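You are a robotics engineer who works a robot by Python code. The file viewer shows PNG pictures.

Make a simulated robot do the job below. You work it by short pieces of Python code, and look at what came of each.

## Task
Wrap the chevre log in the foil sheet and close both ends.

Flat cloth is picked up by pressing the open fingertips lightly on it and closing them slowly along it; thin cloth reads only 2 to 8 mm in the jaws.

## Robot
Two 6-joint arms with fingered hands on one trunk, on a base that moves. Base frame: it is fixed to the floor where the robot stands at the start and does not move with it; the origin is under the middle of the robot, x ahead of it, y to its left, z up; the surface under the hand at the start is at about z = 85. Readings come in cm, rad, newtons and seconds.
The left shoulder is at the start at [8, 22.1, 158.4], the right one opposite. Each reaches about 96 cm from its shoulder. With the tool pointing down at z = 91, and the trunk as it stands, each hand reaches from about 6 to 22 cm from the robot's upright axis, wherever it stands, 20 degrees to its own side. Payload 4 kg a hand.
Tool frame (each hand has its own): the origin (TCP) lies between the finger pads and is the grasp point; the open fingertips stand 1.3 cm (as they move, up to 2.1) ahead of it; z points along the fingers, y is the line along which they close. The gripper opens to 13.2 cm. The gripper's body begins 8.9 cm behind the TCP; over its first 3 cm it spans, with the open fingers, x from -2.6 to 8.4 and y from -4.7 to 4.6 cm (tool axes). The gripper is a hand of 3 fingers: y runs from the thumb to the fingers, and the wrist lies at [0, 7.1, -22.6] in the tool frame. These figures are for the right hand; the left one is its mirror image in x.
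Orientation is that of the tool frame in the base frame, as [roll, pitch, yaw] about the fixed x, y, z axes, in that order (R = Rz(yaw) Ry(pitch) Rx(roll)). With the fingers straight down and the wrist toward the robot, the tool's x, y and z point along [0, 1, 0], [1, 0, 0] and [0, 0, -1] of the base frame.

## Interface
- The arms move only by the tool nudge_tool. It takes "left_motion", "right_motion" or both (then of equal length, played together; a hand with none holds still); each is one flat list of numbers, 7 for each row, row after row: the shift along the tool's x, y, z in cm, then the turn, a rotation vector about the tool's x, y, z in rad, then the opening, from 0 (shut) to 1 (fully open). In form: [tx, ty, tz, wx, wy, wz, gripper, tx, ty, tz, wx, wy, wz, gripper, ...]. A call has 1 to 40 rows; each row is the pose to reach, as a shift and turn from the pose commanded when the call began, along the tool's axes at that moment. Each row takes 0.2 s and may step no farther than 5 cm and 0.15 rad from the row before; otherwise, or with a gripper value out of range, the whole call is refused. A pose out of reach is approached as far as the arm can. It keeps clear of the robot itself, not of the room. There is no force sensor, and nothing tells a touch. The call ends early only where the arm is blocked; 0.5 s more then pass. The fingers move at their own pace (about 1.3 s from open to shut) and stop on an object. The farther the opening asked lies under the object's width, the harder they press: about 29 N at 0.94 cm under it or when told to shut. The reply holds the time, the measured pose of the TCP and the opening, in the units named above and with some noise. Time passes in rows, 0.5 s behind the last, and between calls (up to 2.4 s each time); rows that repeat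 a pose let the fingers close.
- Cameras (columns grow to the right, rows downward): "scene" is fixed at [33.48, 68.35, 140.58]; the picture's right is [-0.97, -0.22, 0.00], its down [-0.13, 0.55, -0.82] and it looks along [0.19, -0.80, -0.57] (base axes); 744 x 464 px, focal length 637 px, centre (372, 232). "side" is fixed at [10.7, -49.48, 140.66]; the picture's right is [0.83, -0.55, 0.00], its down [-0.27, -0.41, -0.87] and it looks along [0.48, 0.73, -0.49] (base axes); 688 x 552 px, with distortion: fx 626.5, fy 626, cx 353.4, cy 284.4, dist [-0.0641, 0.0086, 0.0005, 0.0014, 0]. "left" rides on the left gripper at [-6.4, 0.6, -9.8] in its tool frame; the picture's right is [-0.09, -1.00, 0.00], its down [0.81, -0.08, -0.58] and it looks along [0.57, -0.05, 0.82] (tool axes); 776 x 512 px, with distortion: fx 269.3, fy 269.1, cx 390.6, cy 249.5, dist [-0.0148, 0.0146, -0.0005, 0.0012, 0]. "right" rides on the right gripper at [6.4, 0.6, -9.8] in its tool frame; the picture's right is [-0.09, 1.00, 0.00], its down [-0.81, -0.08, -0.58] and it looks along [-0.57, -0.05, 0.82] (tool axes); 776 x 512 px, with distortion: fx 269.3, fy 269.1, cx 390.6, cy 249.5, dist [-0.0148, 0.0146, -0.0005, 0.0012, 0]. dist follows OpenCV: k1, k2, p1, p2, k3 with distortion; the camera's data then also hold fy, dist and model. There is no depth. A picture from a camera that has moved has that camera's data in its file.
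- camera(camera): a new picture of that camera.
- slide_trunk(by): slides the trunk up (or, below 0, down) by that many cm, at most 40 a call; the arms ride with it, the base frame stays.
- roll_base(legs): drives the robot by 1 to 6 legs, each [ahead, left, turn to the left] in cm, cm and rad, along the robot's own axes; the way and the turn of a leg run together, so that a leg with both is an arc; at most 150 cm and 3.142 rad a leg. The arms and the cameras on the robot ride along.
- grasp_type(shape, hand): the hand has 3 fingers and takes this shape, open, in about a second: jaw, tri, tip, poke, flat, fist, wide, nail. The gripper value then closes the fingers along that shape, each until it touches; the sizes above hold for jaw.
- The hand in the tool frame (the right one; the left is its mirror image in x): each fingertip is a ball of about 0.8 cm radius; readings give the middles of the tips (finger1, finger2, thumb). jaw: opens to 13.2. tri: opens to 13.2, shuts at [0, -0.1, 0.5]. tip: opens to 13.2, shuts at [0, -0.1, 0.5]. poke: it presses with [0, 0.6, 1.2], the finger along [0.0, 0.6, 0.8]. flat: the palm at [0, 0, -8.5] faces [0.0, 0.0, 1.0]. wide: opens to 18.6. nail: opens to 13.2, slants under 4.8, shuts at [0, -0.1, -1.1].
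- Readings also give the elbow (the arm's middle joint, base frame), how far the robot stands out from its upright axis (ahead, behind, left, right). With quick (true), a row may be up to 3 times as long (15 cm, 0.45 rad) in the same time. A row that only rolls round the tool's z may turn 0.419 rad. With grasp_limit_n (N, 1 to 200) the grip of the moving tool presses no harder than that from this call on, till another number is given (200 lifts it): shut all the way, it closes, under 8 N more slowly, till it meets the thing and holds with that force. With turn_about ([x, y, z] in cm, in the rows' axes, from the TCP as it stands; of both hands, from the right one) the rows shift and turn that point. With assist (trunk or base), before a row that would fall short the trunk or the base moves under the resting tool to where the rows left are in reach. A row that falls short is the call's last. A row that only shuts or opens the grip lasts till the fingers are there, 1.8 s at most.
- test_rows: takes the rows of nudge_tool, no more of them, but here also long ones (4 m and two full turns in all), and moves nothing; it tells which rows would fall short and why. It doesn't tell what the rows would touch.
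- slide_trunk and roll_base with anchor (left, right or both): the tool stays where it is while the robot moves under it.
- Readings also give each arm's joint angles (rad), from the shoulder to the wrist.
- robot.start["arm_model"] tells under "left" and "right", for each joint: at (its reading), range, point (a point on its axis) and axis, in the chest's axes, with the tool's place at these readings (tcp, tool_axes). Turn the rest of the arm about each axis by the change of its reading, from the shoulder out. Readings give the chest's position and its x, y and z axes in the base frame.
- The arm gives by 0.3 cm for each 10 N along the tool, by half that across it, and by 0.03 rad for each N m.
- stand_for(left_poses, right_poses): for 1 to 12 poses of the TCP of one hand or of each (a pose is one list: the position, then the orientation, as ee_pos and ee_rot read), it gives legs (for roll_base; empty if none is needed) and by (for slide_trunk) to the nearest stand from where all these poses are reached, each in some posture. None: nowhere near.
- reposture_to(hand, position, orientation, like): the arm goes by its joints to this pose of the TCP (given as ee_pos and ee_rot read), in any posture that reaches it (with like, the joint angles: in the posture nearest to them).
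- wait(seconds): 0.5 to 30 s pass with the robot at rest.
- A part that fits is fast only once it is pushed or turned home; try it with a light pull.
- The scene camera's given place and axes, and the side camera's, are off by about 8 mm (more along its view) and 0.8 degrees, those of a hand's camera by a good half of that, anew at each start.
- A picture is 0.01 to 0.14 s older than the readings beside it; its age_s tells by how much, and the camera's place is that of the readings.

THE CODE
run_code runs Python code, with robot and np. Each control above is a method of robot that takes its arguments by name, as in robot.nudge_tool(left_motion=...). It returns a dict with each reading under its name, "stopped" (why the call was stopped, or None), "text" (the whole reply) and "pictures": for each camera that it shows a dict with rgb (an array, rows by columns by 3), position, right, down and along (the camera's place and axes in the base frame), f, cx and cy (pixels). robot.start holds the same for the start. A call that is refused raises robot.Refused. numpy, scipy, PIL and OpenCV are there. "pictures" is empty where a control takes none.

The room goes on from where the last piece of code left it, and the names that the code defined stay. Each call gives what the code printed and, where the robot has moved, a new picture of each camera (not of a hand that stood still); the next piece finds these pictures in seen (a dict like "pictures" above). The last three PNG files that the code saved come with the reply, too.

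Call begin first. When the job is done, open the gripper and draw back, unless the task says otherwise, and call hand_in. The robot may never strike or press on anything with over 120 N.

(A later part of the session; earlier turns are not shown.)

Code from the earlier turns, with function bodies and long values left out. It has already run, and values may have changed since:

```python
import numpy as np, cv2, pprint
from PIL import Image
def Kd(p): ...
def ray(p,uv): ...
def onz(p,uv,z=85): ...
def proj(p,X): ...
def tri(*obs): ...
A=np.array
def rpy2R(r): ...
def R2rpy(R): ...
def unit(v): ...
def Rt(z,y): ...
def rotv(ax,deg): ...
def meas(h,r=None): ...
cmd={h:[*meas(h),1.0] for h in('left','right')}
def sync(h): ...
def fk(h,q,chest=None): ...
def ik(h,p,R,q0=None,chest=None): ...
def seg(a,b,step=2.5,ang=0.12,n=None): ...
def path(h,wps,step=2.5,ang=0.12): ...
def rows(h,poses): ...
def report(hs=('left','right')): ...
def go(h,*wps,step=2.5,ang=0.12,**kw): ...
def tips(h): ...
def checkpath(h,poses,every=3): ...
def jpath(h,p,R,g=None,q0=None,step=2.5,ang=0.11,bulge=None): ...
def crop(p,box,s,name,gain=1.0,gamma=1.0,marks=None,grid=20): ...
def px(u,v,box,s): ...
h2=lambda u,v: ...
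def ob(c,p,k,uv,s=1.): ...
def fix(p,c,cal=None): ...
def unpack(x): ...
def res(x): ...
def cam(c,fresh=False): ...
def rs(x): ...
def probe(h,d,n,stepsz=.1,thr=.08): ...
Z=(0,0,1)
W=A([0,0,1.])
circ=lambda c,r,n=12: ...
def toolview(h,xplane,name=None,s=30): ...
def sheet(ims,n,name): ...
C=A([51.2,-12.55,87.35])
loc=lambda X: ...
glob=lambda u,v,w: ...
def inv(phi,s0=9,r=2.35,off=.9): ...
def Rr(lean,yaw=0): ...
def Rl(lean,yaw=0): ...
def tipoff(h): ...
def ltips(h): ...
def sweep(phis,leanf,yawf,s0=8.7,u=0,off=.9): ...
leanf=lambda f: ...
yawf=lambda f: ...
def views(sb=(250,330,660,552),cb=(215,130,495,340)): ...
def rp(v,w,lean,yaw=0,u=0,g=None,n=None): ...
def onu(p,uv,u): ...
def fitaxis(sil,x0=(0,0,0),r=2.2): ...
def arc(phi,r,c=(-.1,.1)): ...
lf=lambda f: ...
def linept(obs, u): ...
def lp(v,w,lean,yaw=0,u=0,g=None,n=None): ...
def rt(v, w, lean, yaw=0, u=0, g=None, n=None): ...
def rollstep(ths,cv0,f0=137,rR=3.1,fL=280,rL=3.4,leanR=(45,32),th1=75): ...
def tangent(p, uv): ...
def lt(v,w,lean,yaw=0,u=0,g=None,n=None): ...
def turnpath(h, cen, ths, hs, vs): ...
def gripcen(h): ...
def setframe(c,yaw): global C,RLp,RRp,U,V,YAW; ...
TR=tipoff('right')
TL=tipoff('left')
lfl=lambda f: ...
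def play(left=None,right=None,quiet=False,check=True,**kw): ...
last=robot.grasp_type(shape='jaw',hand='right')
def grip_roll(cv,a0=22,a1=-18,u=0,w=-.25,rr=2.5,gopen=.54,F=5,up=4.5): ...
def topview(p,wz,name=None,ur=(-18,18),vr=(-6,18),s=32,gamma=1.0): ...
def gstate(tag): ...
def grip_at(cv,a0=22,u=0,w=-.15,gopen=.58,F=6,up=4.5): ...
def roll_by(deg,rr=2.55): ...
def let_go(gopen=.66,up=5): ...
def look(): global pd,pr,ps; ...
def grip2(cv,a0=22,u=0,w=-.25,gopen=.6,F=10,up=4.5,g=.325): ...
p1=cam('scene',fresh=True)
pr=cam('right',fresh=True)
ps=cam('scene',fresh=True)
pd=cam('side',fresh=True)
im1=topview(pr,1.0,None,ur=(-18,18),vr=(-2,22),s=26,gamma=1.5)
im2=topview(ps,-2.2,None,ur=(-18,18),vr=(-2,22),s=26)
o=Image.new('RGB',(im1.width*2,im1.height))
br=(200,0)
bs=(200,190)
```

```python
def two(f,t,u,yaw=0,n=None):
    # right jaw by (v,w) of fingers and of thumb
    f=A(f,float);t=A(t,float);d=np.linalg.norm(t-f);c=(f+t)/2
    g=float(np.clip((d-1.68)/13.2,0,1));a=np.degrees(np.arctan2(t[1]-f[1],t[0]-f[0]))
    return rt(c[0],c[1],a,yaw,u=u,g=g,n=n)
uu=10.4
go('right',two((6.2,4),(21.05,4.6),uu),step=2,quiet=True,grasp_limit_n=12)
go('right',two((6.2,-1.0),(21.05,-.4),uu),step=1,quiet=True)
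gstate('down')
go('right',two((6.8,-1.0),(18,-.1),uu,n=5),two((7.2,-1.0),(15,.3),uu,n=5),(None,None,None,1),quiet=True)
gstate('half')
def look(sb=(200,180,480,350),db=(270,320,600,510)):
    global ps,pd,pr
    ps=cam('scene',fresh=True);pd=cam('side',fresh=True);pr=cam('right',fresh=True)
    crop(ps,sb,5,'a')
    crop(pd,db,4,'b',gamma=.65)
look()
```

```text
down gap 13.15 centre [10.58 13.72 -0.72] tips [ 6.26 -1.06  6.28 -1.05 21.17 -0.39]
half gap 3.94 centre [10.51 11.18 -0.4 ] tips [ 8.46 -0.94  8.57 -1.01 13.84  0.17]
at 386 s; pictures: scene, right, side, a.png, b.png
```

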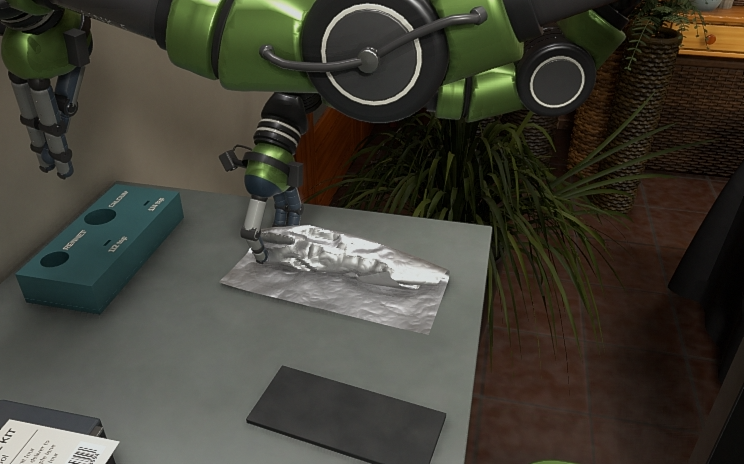

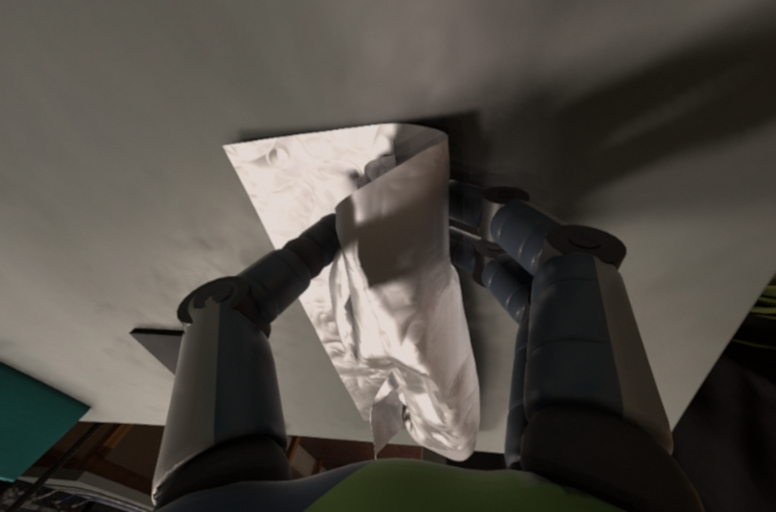

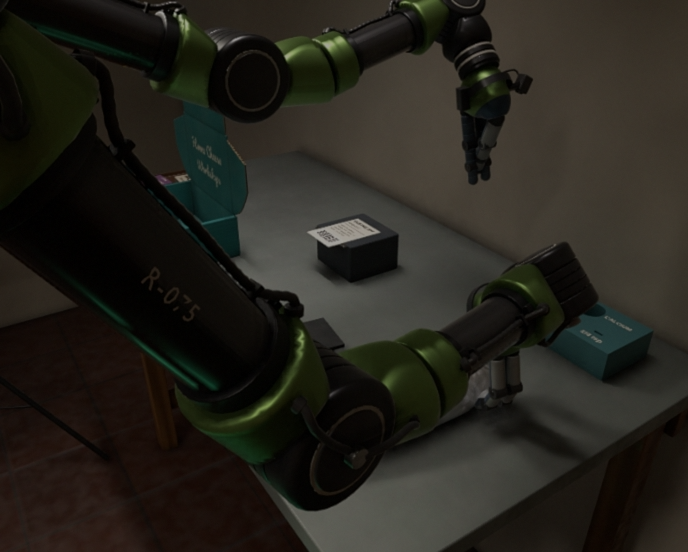

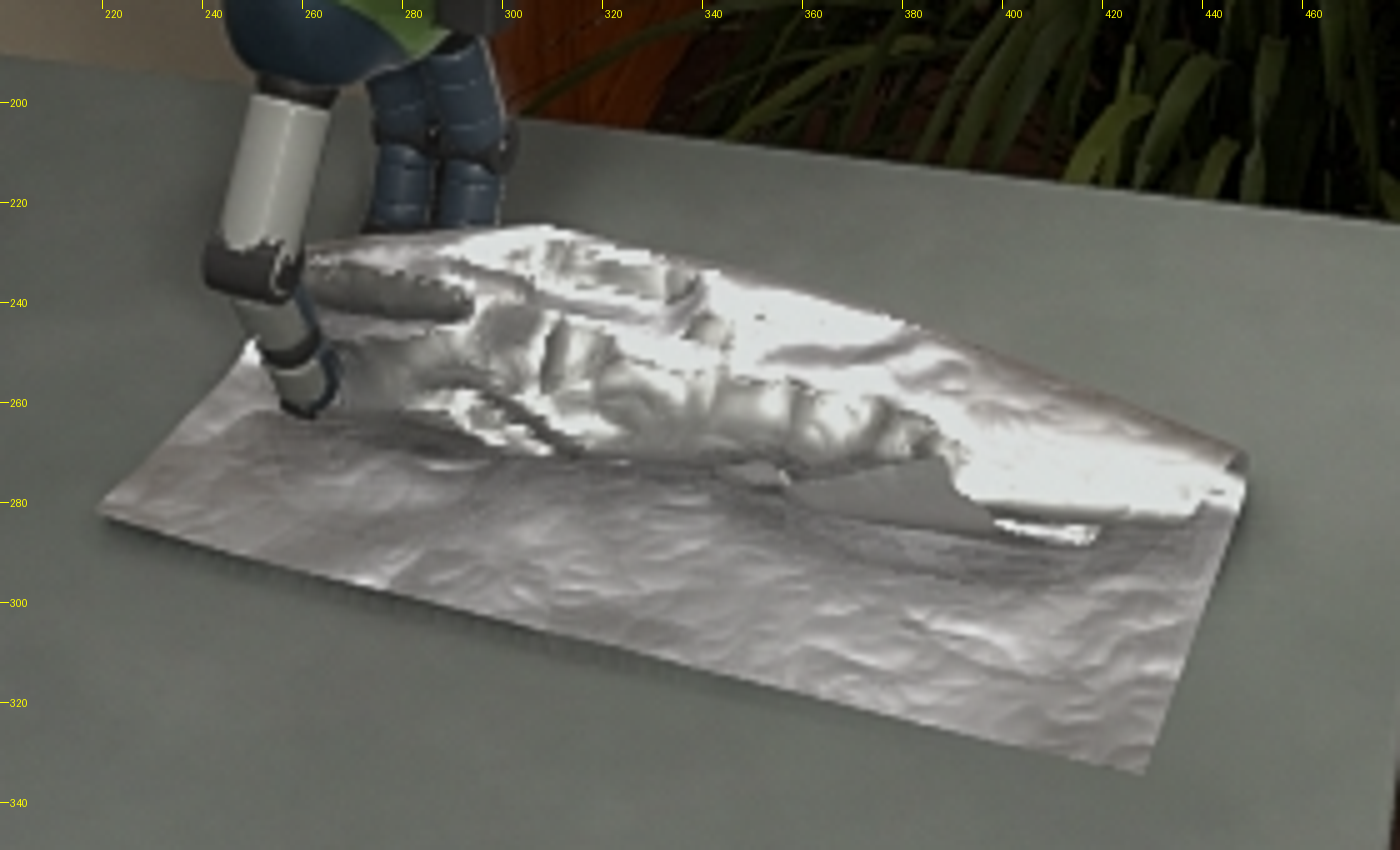

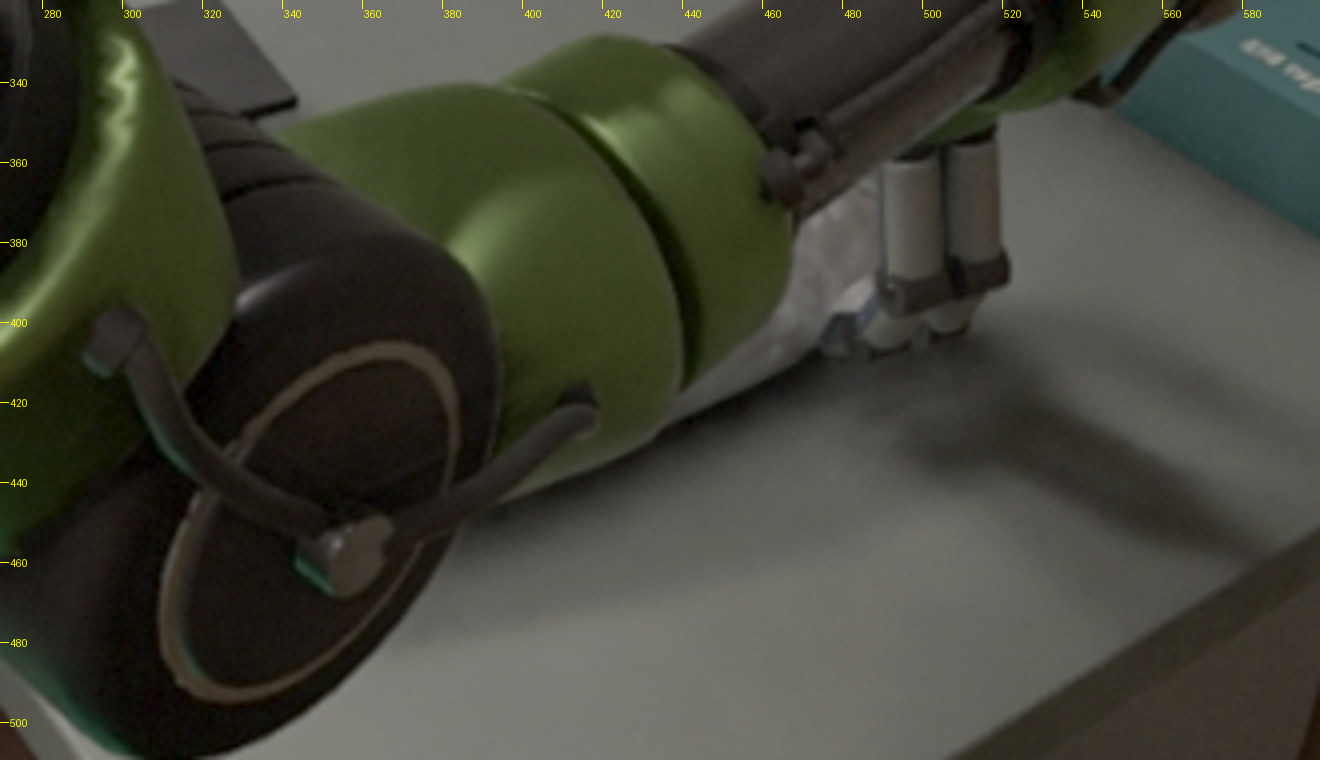

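```python
bs=(200,180)
crop(pr,(180,80,520,470),2.6,'c',gamma=1.2)
for n,a,b in [('farcorner',(222,145),(97,512))]:
    X,r=tri((pr,a),(ps,px(*b,bs,5)));print(n,loc(X),X,r)
print(loc(onz(ps,px(1145,772,bs,5),85.0)))
print(cmd['right'][2])
r=robot.wait(seconds=.5);print(r['right_finger_gap'],r['right_fingertips'])
```

```text
farcorner [14.23 19.2  -1.94] [68.53  4.52 85.46] [0.07, 0.07]
[-15.66  17.01  -2.4 ]
0.4717872188930065
3.85 [[1.23, 2.79, 0.46], [-1.16, 2.69, 0.54], [-0.02, -2.68, 0.39]]
at 387 s; pictures: scene, side, c.png
```

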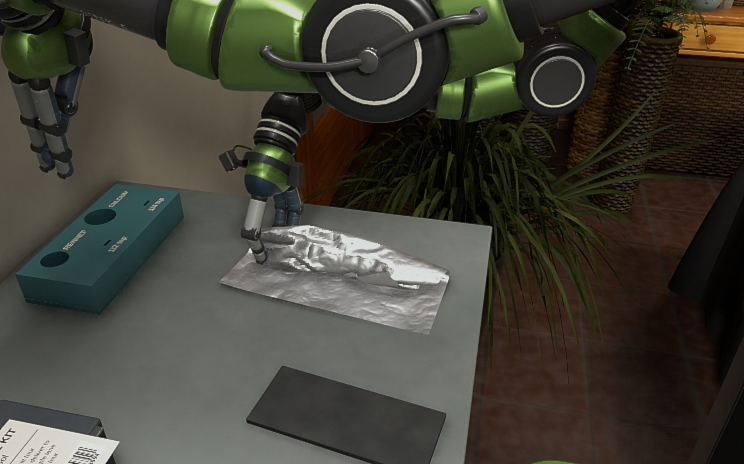

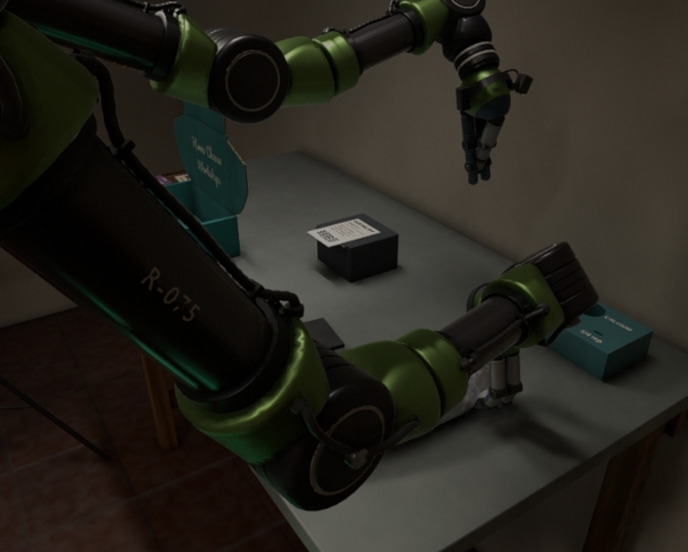

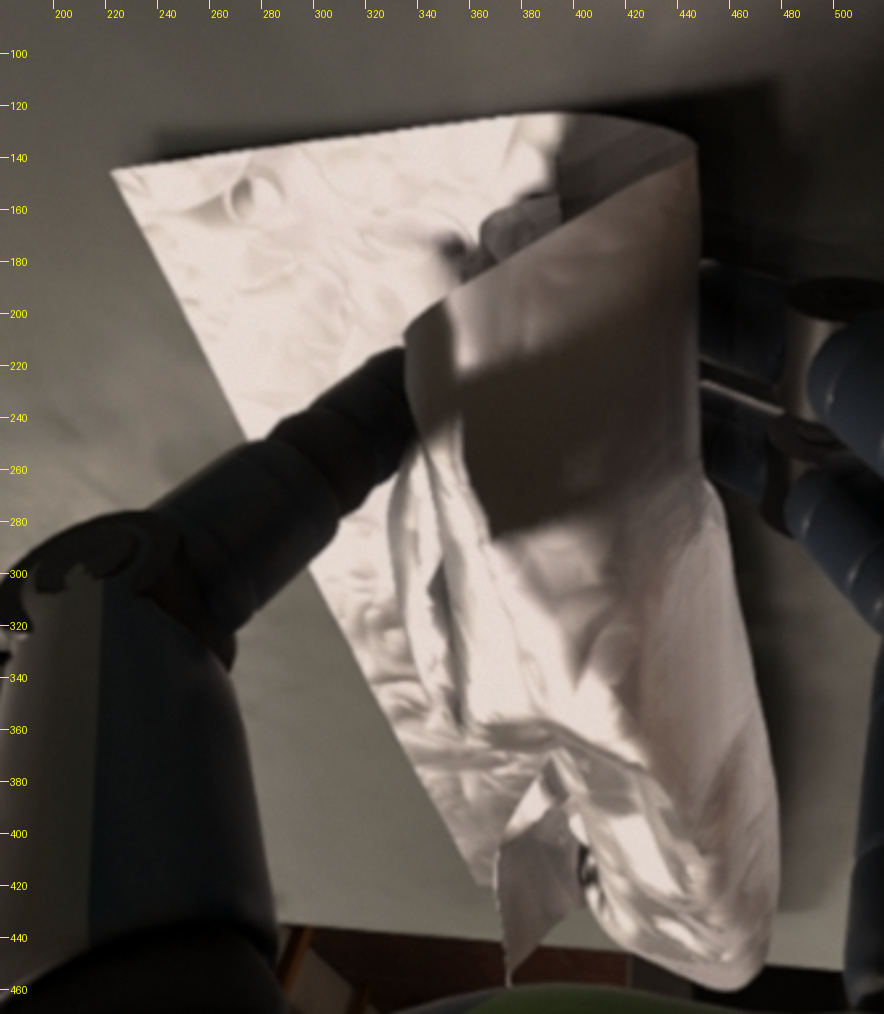

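```python
ths=np.linspace(0,-16,9)[1:];hs=np.linspace(0,1.8,9)[1:]
play(right=turnpath('right',gripcen('right'),ths,hs,0*ths),quiet=True)
gstate('lift');print(last['right_joint angles'])
look()
crop(pr,(160,60,520,470),2.4,'b',gamma=1.2)
```

```text
lift gap 6.11 centre [10.52 11.41  1.17] tips [ 7.85 -0.51  7.9  -0.54 14.94  2.86]
[-0.066, 0.389, 0.0, 1.19, 1.127, -1.337, 1.682]
at 389 s; pictures: scene, right, side, a.png, b.png
```

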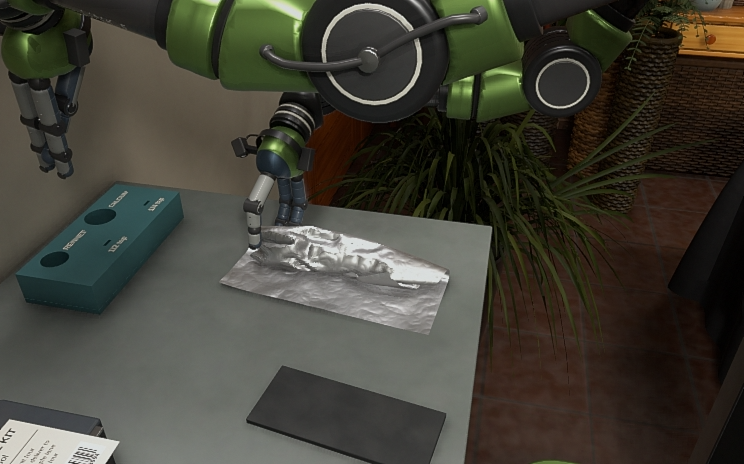

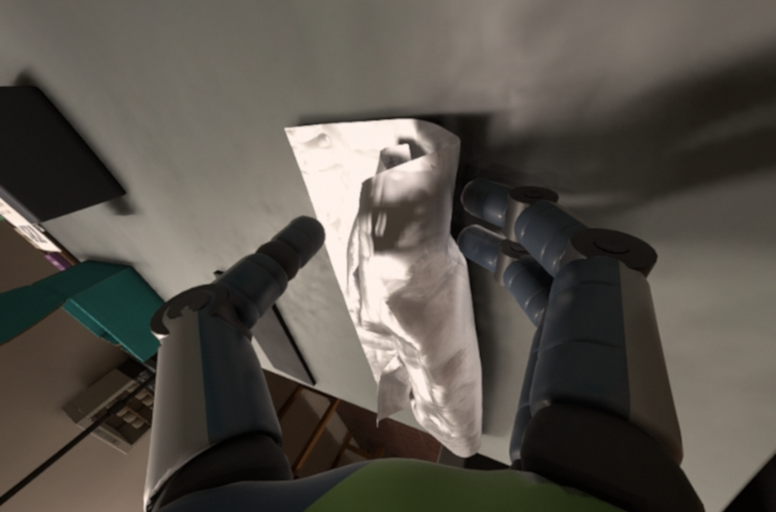

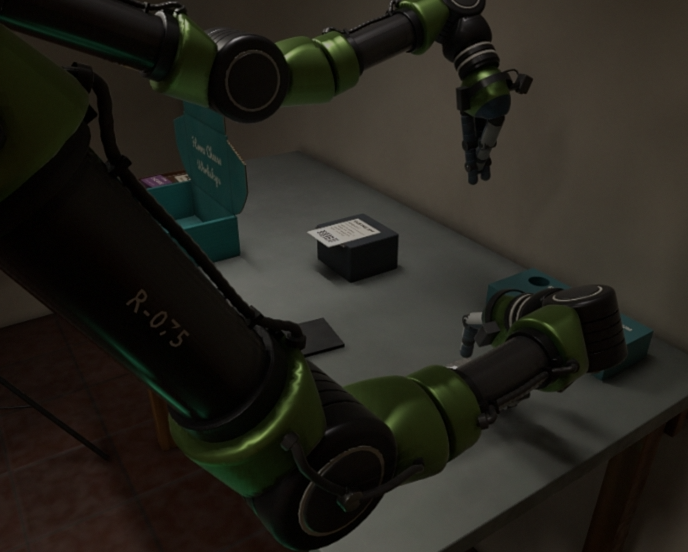

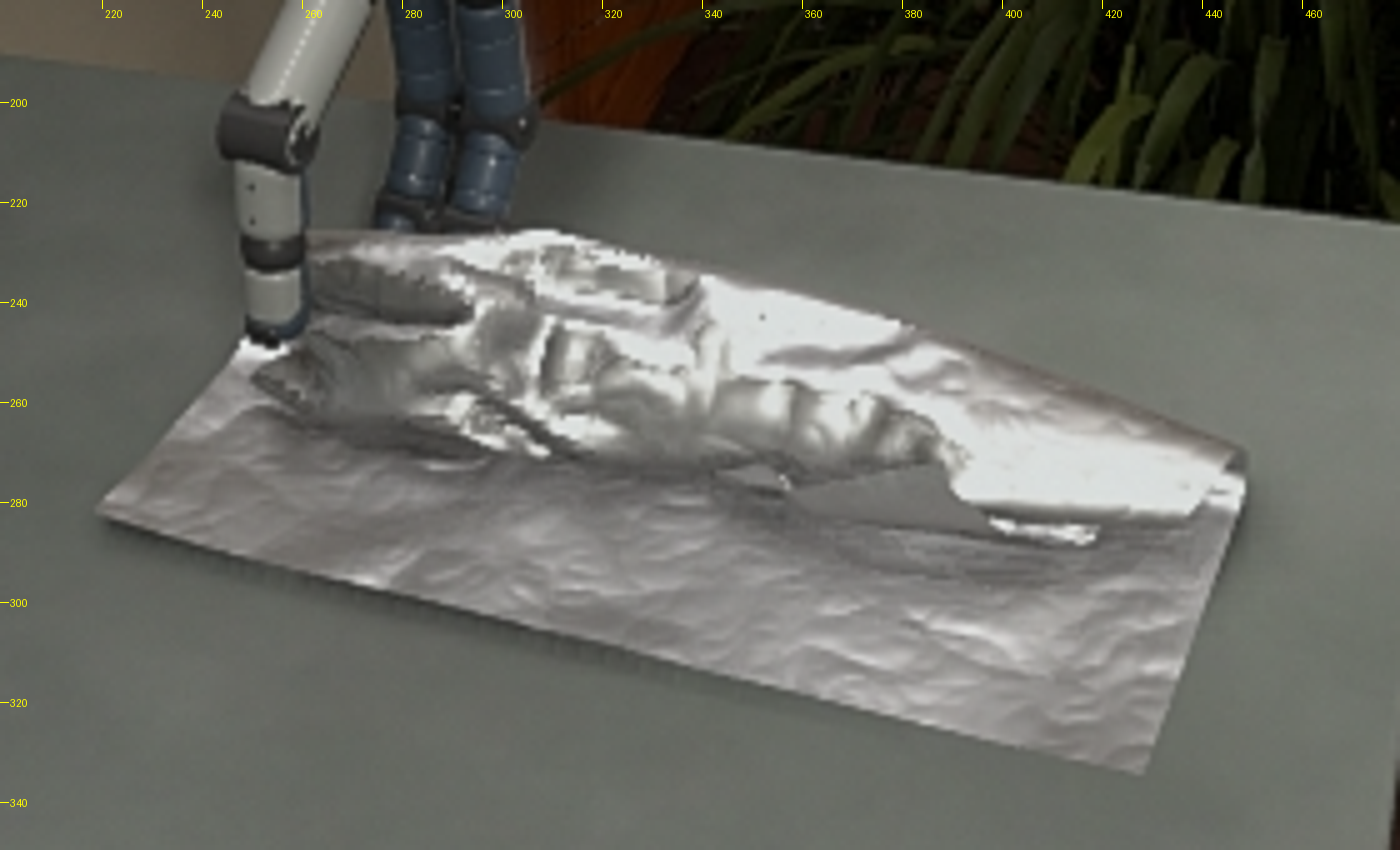

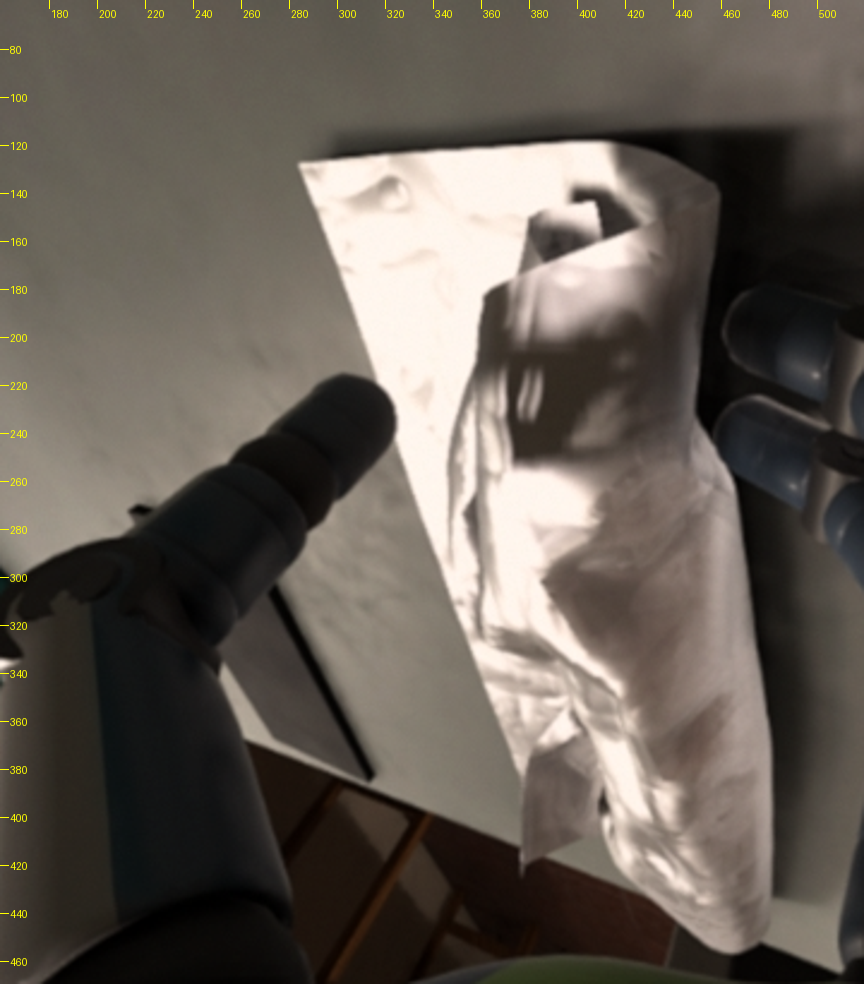

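```python
go('right',(cmd['right'][0]+4*W,None,.8),step=1.2,quiet=True)
go('right',rt(9.3,11,0,u=6,g=.9),step=2,quiet=True)
Cold=C.copy()
setframe(glob(-.3,9.2,0),-7)
def tops(vr=(-10,14),w1=0.0):
    global ps,pd,pr
    pr=cam('right',fresh=True);ps=cam('scene',fresh=True);pd=cam('side',fresh=True)
    im1=topview(pr,w1,None,ur=(-18,18),vr=vr,s=26,gamma=1.5)
    im2=topview(ps,-2.4,None,ur=(-18,18),vr=vr,s=26)
    o=Image.new('RGB',(im1.width*2,im1.height));o.paste(im1,(0,0));o.paste(im2,(im1.width,0));o.save('c.png')
tops();print(C,loc(pr['position']))
```

```text
[52.36 -2.53 87.4 ] [12.73 -1.19 21.21]
at 392 s; pictures: scene, right, side, c.png
```

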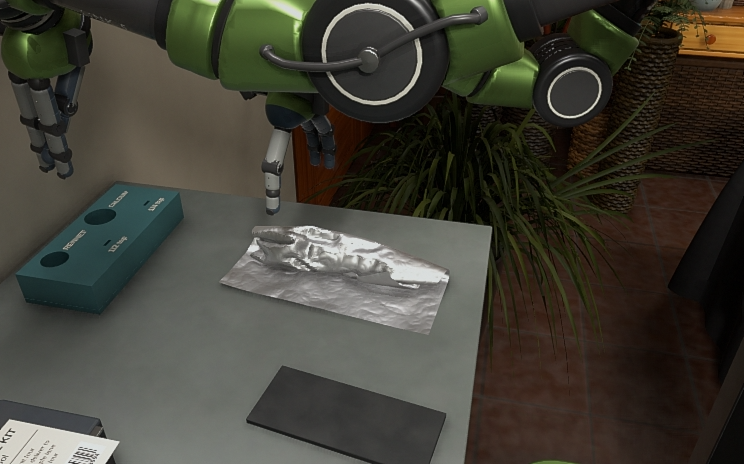

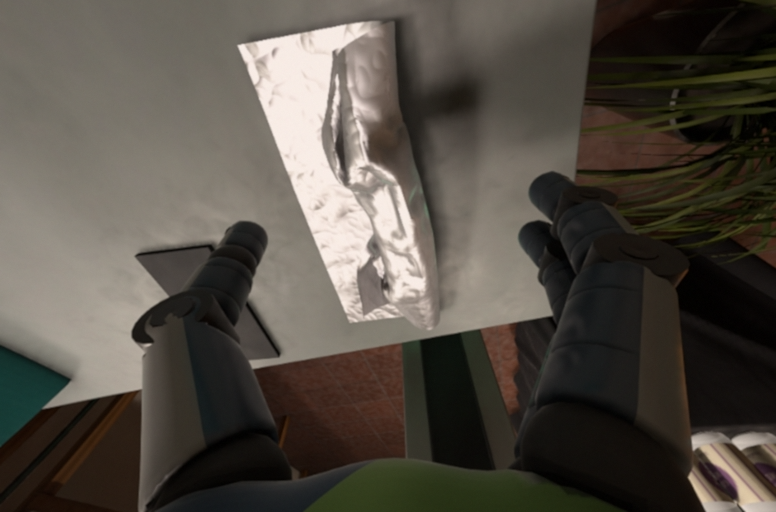

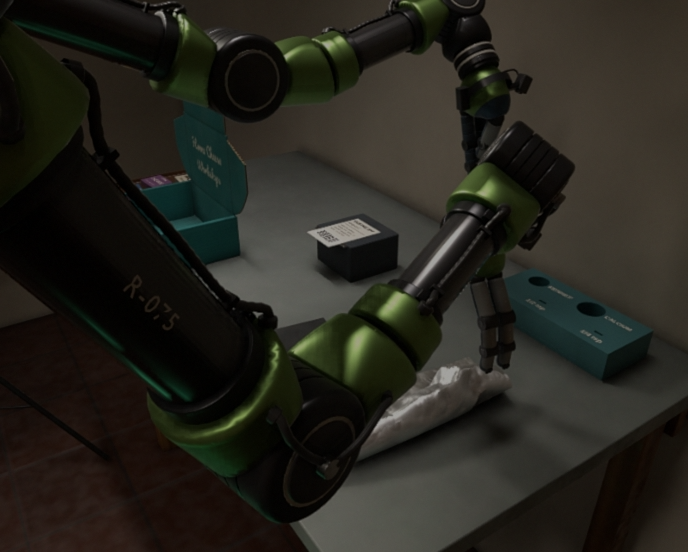

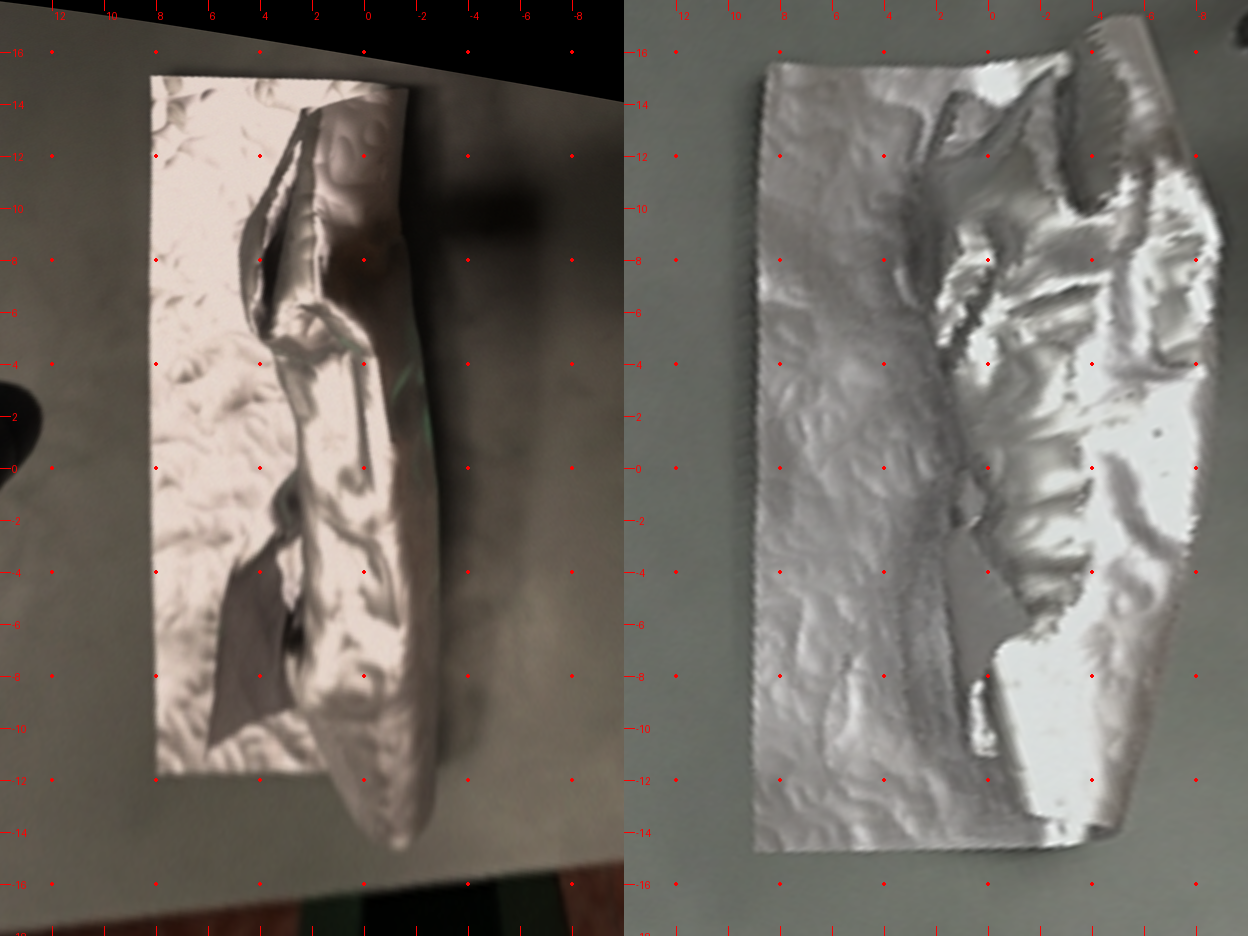

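```python
def let_go2(gopen=.62,up=5):
    p,R,_=cmd['right'];s=(gopen*13.2-4.7)/2
    go('right',(p+(s*abs(R[2,1])+.35)*W,R,gopen,5),(None,None,None,1),quiet=True)
    go('right',(cmd['right'][0]+up*unit(W-R[:,2]),None,None),step=1,quiet=True)
c=grip2(-.05,u=0.6)
if 4.35<last['right_finger_gap']<5.2 and abs(c[1]+.05)<.7:
    roll_by(44)
    p1=cam('scene',fresh=True);crop(p1,(200,180,480,350),5,'b')
    let_go2()
    go('right',rt(2,11,0,u=6,g=.9),step=2,quiet=True)
tops();crop(ps,(200,180,480,350),5,'a')
```

```text
pre gap 5.45 centre [ 0.75  0.17 -0.22] tips [-3.14 -1.53 -3.13 -1.65  3.48  1.15]
grip gap 4.66 centre [ 0.8   0.14 -0.3 ] tips [-2.68 -1.51 -2.87 -1.59  3.05  0.95]
end gap 4.56 centre [ 0.83  1.85 -0.43] tips [-0.94  0.6  -1.19  0.66  4.76 -1.49]
at 407 s; pictures: scene, right, side, b.png, c.png, a.png
```

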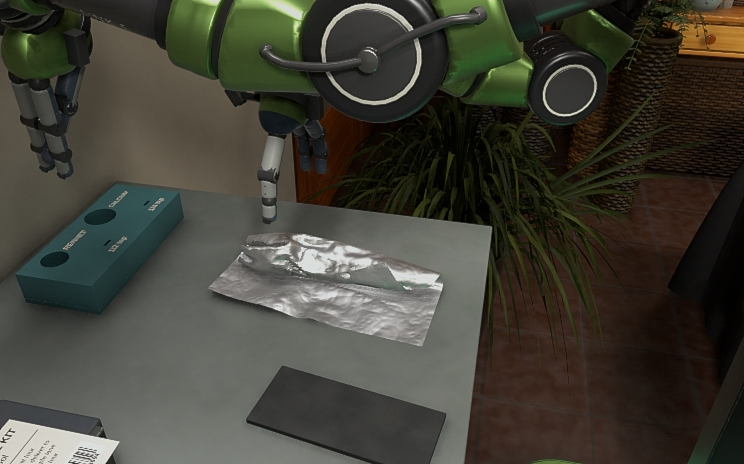

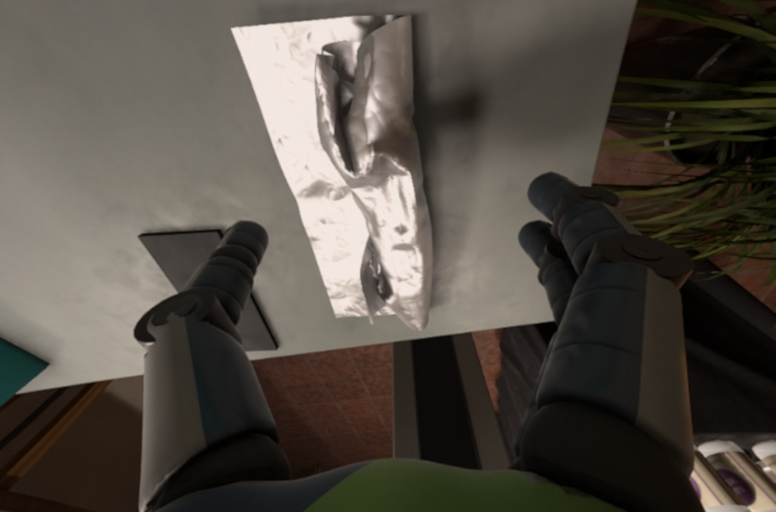

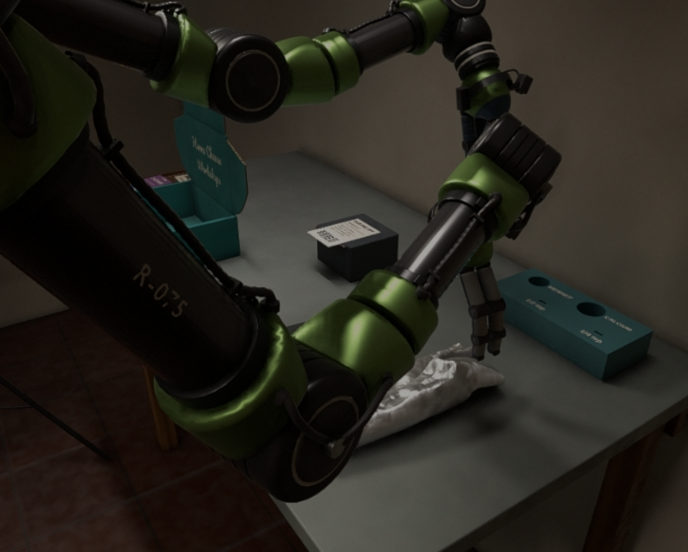

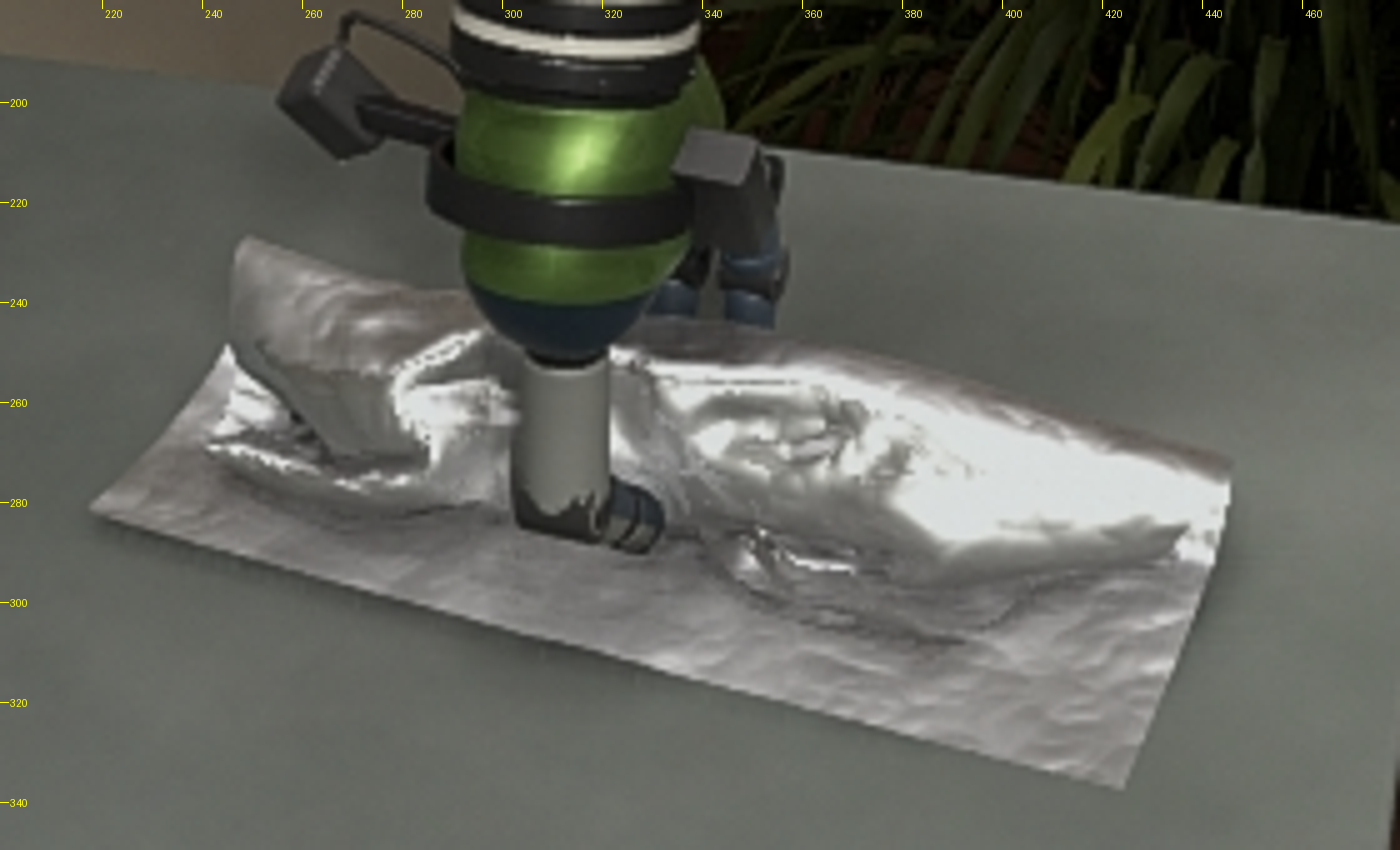

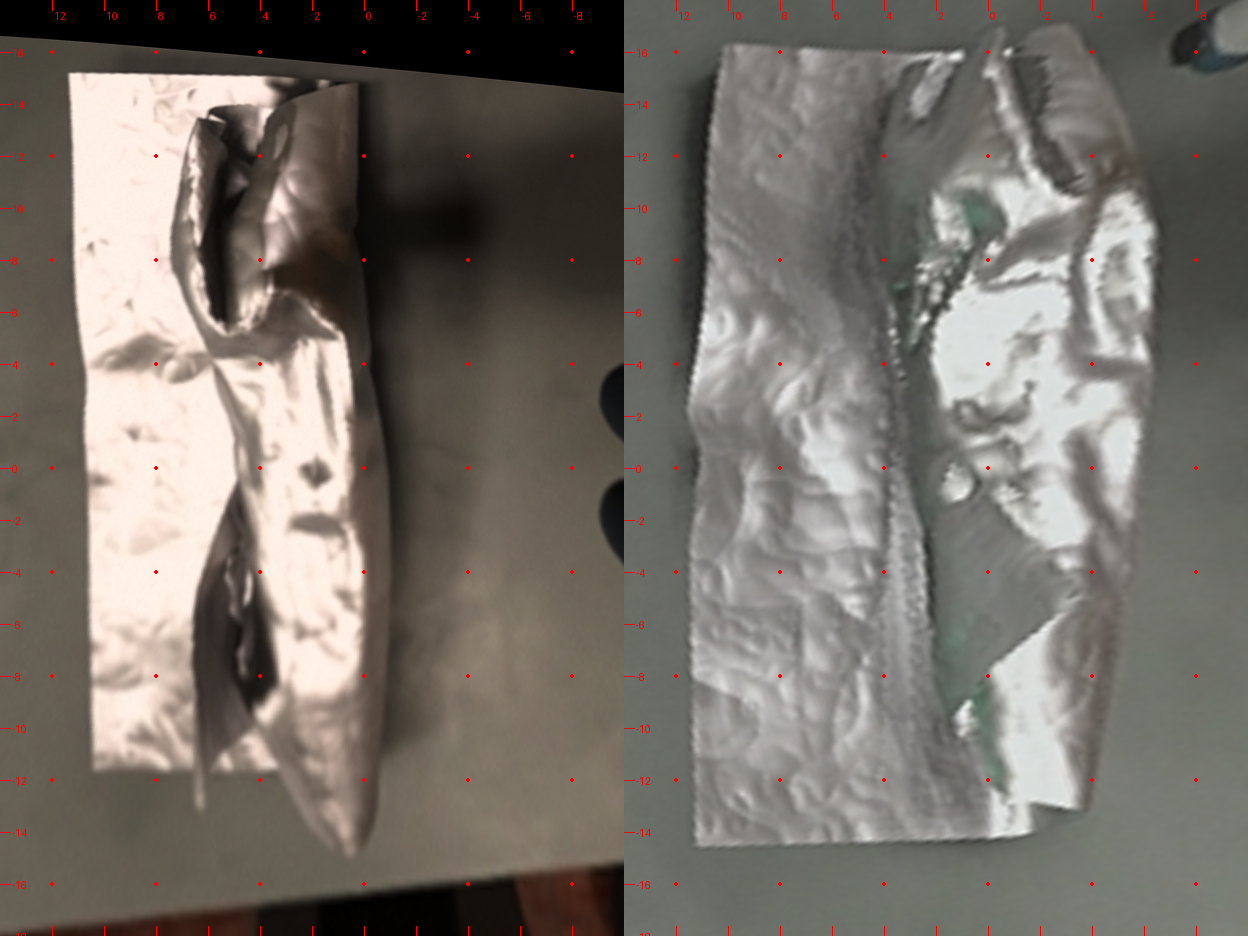

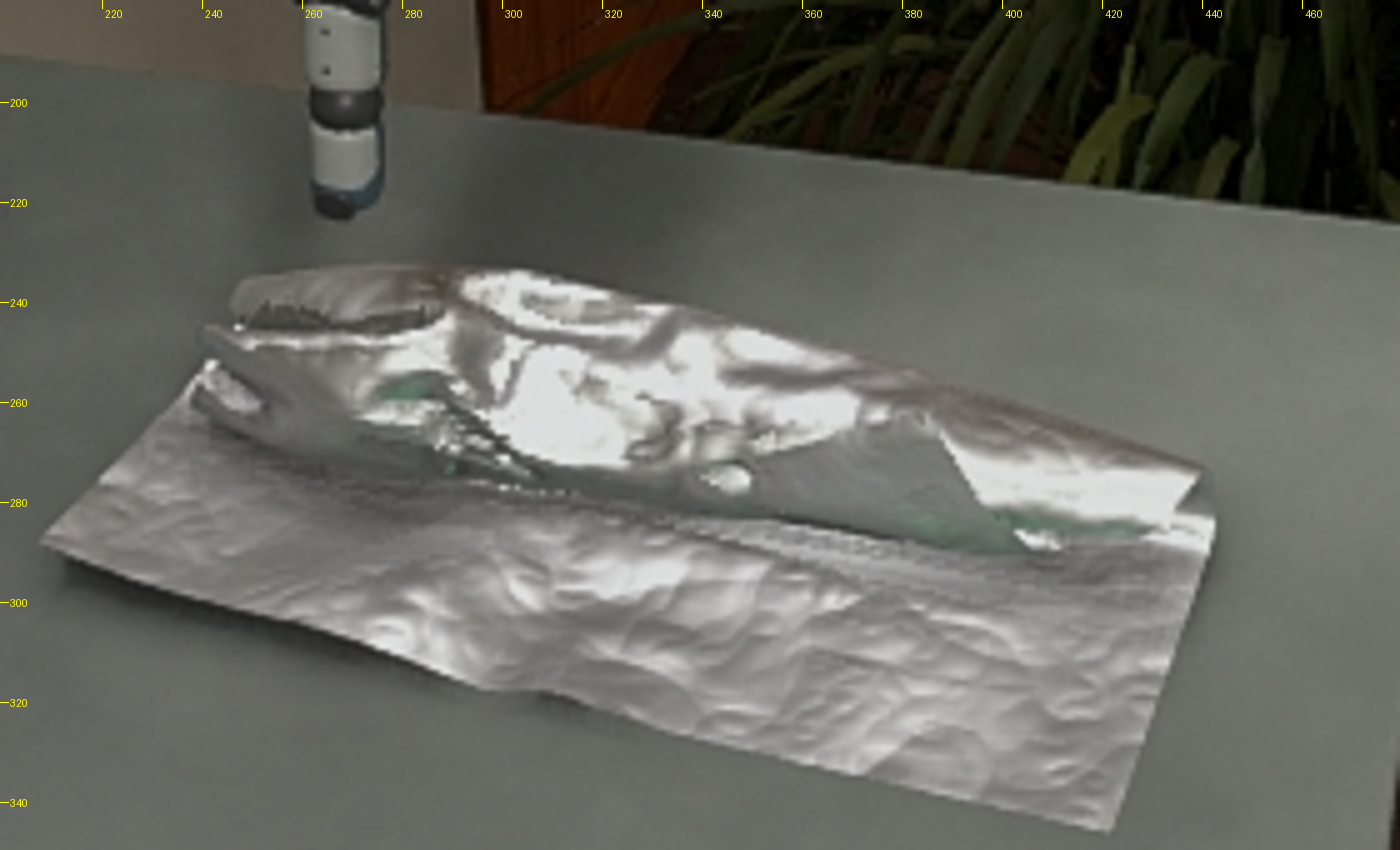

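```python
im=crop(pr,(200,0,460,340),3,'b',gamma=1.2)
X,r=tri((pr,(232,28)),(ps,px(40,543,bs,5)));print(loc(X),X,r)
# edge profile: intersect scene rays with the surface of right-camera rays along the edge
g=pr['rgb'].astype(float).mean(2)
ed=[]
for y in range(34,310,12):
    row=g[y,215:350];x=215+np.argmax(row>165);ed.append((x-.5,y))
print(ed)
sc=[(40,543),(130,578),(220,608),(300,628),(400,657),(480,688),(540,691),(620,712),(700,738),(860,775),(1000,806),(1108,830)]
ede=np.array(ed)
for s in sc:
    best=None
    for y in np.arange(28,318,1.):
        x=np.interp(y,np.r_[28,ede[:,1],317],np.r_[232,ede[:,0],335]);X,r=tri((pr,(x,y)),(ps,px(*s,bs,5)))
        if best is None or r[0]<best[0] or (r[0]==best[0]): best=(r[0],loc(X))
    print(s,best)
```

```text
[15.22 11.66 -0.96] [68.89  7.19 86.44] [0.09, 0.09]
[(np.float64(232.5), 34), (np.float64(237.5), 46), (np.float64(241.5), 58), (np.float64(246.5), 70), (np.float64(250.5), 82), (np.float64(254.5), 94), (np.float64(259.5), 106), (np.float64(262.5), 118), (np.float64(266.5), 130), (np.float64(271.5), 142), (np.float64(275.5), 154), (np.float64(279.5), 166), (np.float64(285.5), 178), (np.float64(290.5), 190), (np.float64(296.5), 202), (np.float64(299.5), 214), (np.float64(303.5), 226), (np.float64(308.5), 238), (np.float64(312.5), 250), (np.float64(316.5), 262), (np.float64(320.5), 274), (np.float64(324.5), 286), (np.float64(329.5), 298)]
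(40, 543) (0.0, array([15.05, 11.75, -0.87]))
(130, 578) (0.0, array([12.35, 11.82, -1.27]))
(220, 608) (0.01, array([ 9.62, 11.91, -1.46]))
(300, 628) (0.01, array([ 7.34, 11.85, -1.55]))
(400, 657) (0.0, array([ 4.51, 11.74, -1.82]))
(480, 688) (0.01, array([ 2.3 , 11.68, -2.29]))
(540, 691) (0.01, array([ 0.61, 11.6 , -1.95]))
(620, 712) (0.0, array([-1.59, 11.53, -2.07]))
(700, 738) (0.01, array([-3.79, 11.57, -2.26]))
(860, 775) (0.02, array([-8.07, 11.51, -2.26]))
(1000, 806) (0.03, array([-11.75,  11.38,  -2.23]))
(1108, 830) (0.17, array([-14.37,  11.39,  -2.36]))
at 407 s; pictures: b.png
```

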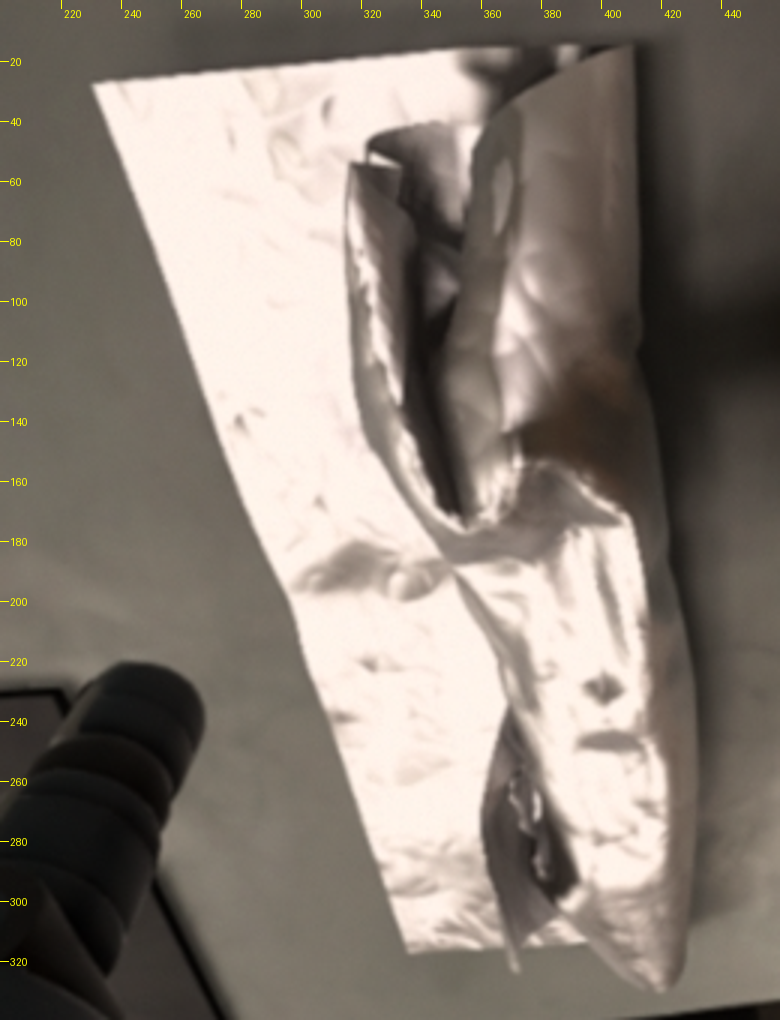

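```python
setframe(glob(.4,2.0,0),-6)
print(C)
for uvw in [(15.05,11.75,-.87),(-14.37,11.39,-2.36)]:
    X=C-.4*(rotv(Z,-7)@[1,0,0])-2*(rotv(Z,-7)@[0,1,0])+rotv(Z,-7)@A(uvw);print(loc(X))
go('right',rt(-6,10,15,u=2,g=.9),step=2,quiet=True)
last=robot.grasp_type(shape='flat',hand='right');cmd['right'][2]=1
TR=tipoff('right');TL=tipoff('left');print(TR,TL)
P=path('right',[rp(-7,3,42,-12,u=.3),rp(-5,-.6,42,-12,u=.3)],1.5,.1)
checkpath('right',P,4)
wl=lp(15,5,48,18,u=14.9)
PL=jpath('left',wl[0],wl[1],1,q0=[0,.6,0,1.2,-1,-1.4,-1.5])
print(len(PL));checkpath('left',PL,4)
PL2=jpath('left',wl[0],wl[1],1)
print(len(PL2));checkpath('left',PL2,4)
```

```text
[53.   -0.59 87.4 ]
[14.82  9.49 -0.87]
[-14.6    9.65  -2.36]
[0.   2.46 1.61] [0.   2.02 1.63]
0 [54.09 -6.88 97.07] [-0.03  0.19  0.    1.75  1.02 -1.62  1.96] 0.0
4 [53.05 -6.87 94.01] [ 0.08  0.04  0.    1.68  1.32 -1.41  1.76] 0.0
8 [53.   -4.88 89.65] [ 0.06  0.02  0.    1.53  1.43 -1.31  1.59] 0.0
58
0 [ 79.63  15.01 109.64] [ 0.01  1.03  0.    0.79  0.71 -1.71  1.46] 0.0
4 [ 85.58  19.56 108.67] [ 0.02  1.    0.    0.79  0.55 -1.48  1.23] 0.0
8 [ 90.45  24.58 109.69] [ 0.03  0.97  0.    0.78  0.39 -1.25  1.01] 0.0
12 [ 93.92  28.91 112.43] [ 0.05  0.94  0.    0.78  0.23 -1.02  0.79] 0.0
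16 [ 95.96  31.6  116.25] [ 0.06  0.91  0.    0.78  0.07 -0.79  0.56] 0.0
20 [ 96.67  32.14 120.18] [ 0.07  0.89  0.    0.77 -0.1  -0.56  0.34] 0.0
24 [ 96.26  30.54 123.23] [ 0.09  0.86  0.    0.77 -0.27 -0.33  0.12] 0.0
28 [ 94.93  27.29 124.65] [ 0.1   0.83  0.    0.76 -0.49 -0.1  -0.05] 0.0
32 [ 92.87  23.18 124.02] [ 0.12  0.81  0.    0.76 -0.52  0.13 -0.41] 0.0
36 [ 90.2   19.06 121.38] [ 0.13  0.78  0.    0.75 -0.72  0.36 -0.6 ] 0.0
40 [ 87.04  15.62 117.15] [ 0.14  0.75  0.    0.75 -0.89  0.59 -0.82] 0.0
44 [ 83.46  13.25 111.91] [ 0.16  0.73  0.    0.74 -1.06  0.82 -1.04] 0.0
48 [ 79.53  12.05 106.33] [ 0.17  0.7   0.    0.73 -1.23  1.05 -1.27] 0.0
52 [ 75.26  11.85 100.93] [ 0.18  0.67  0.    0.73 -1.39  1.27 -1.5 ] 0.0
56 [70.63 12.4  96.09] [ 0.2   0.65  0.    0.72 -1.56  1.5  -1.72] 0.0
57 [69.41 12.63 95.  ] [ 0.2   0.64  0.    0.72 -1.6   1.56 -1.78] 0.0
10
0 [ 77.19  13.69 107.97] [ 0.02  0.99  0.    0.78  0.83 -1.75  1.5 ] 0.0
4 [ 73.57  12.47 100.83] [ 0.1   0.84  0.    0.76  1.14 -1.66  1.44] 0.0
8 [70.18 12.38 95.97] [ 0.18  0.68  0.    0.73  1.46 -1.58  1.38] 0.0
9 [69.41 12.63 95.  ] [ 0.2   0.64  0.    0.72  1.54 -1.56  1.36] 0.0
at 409 s; pictures: scene, right, side
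```

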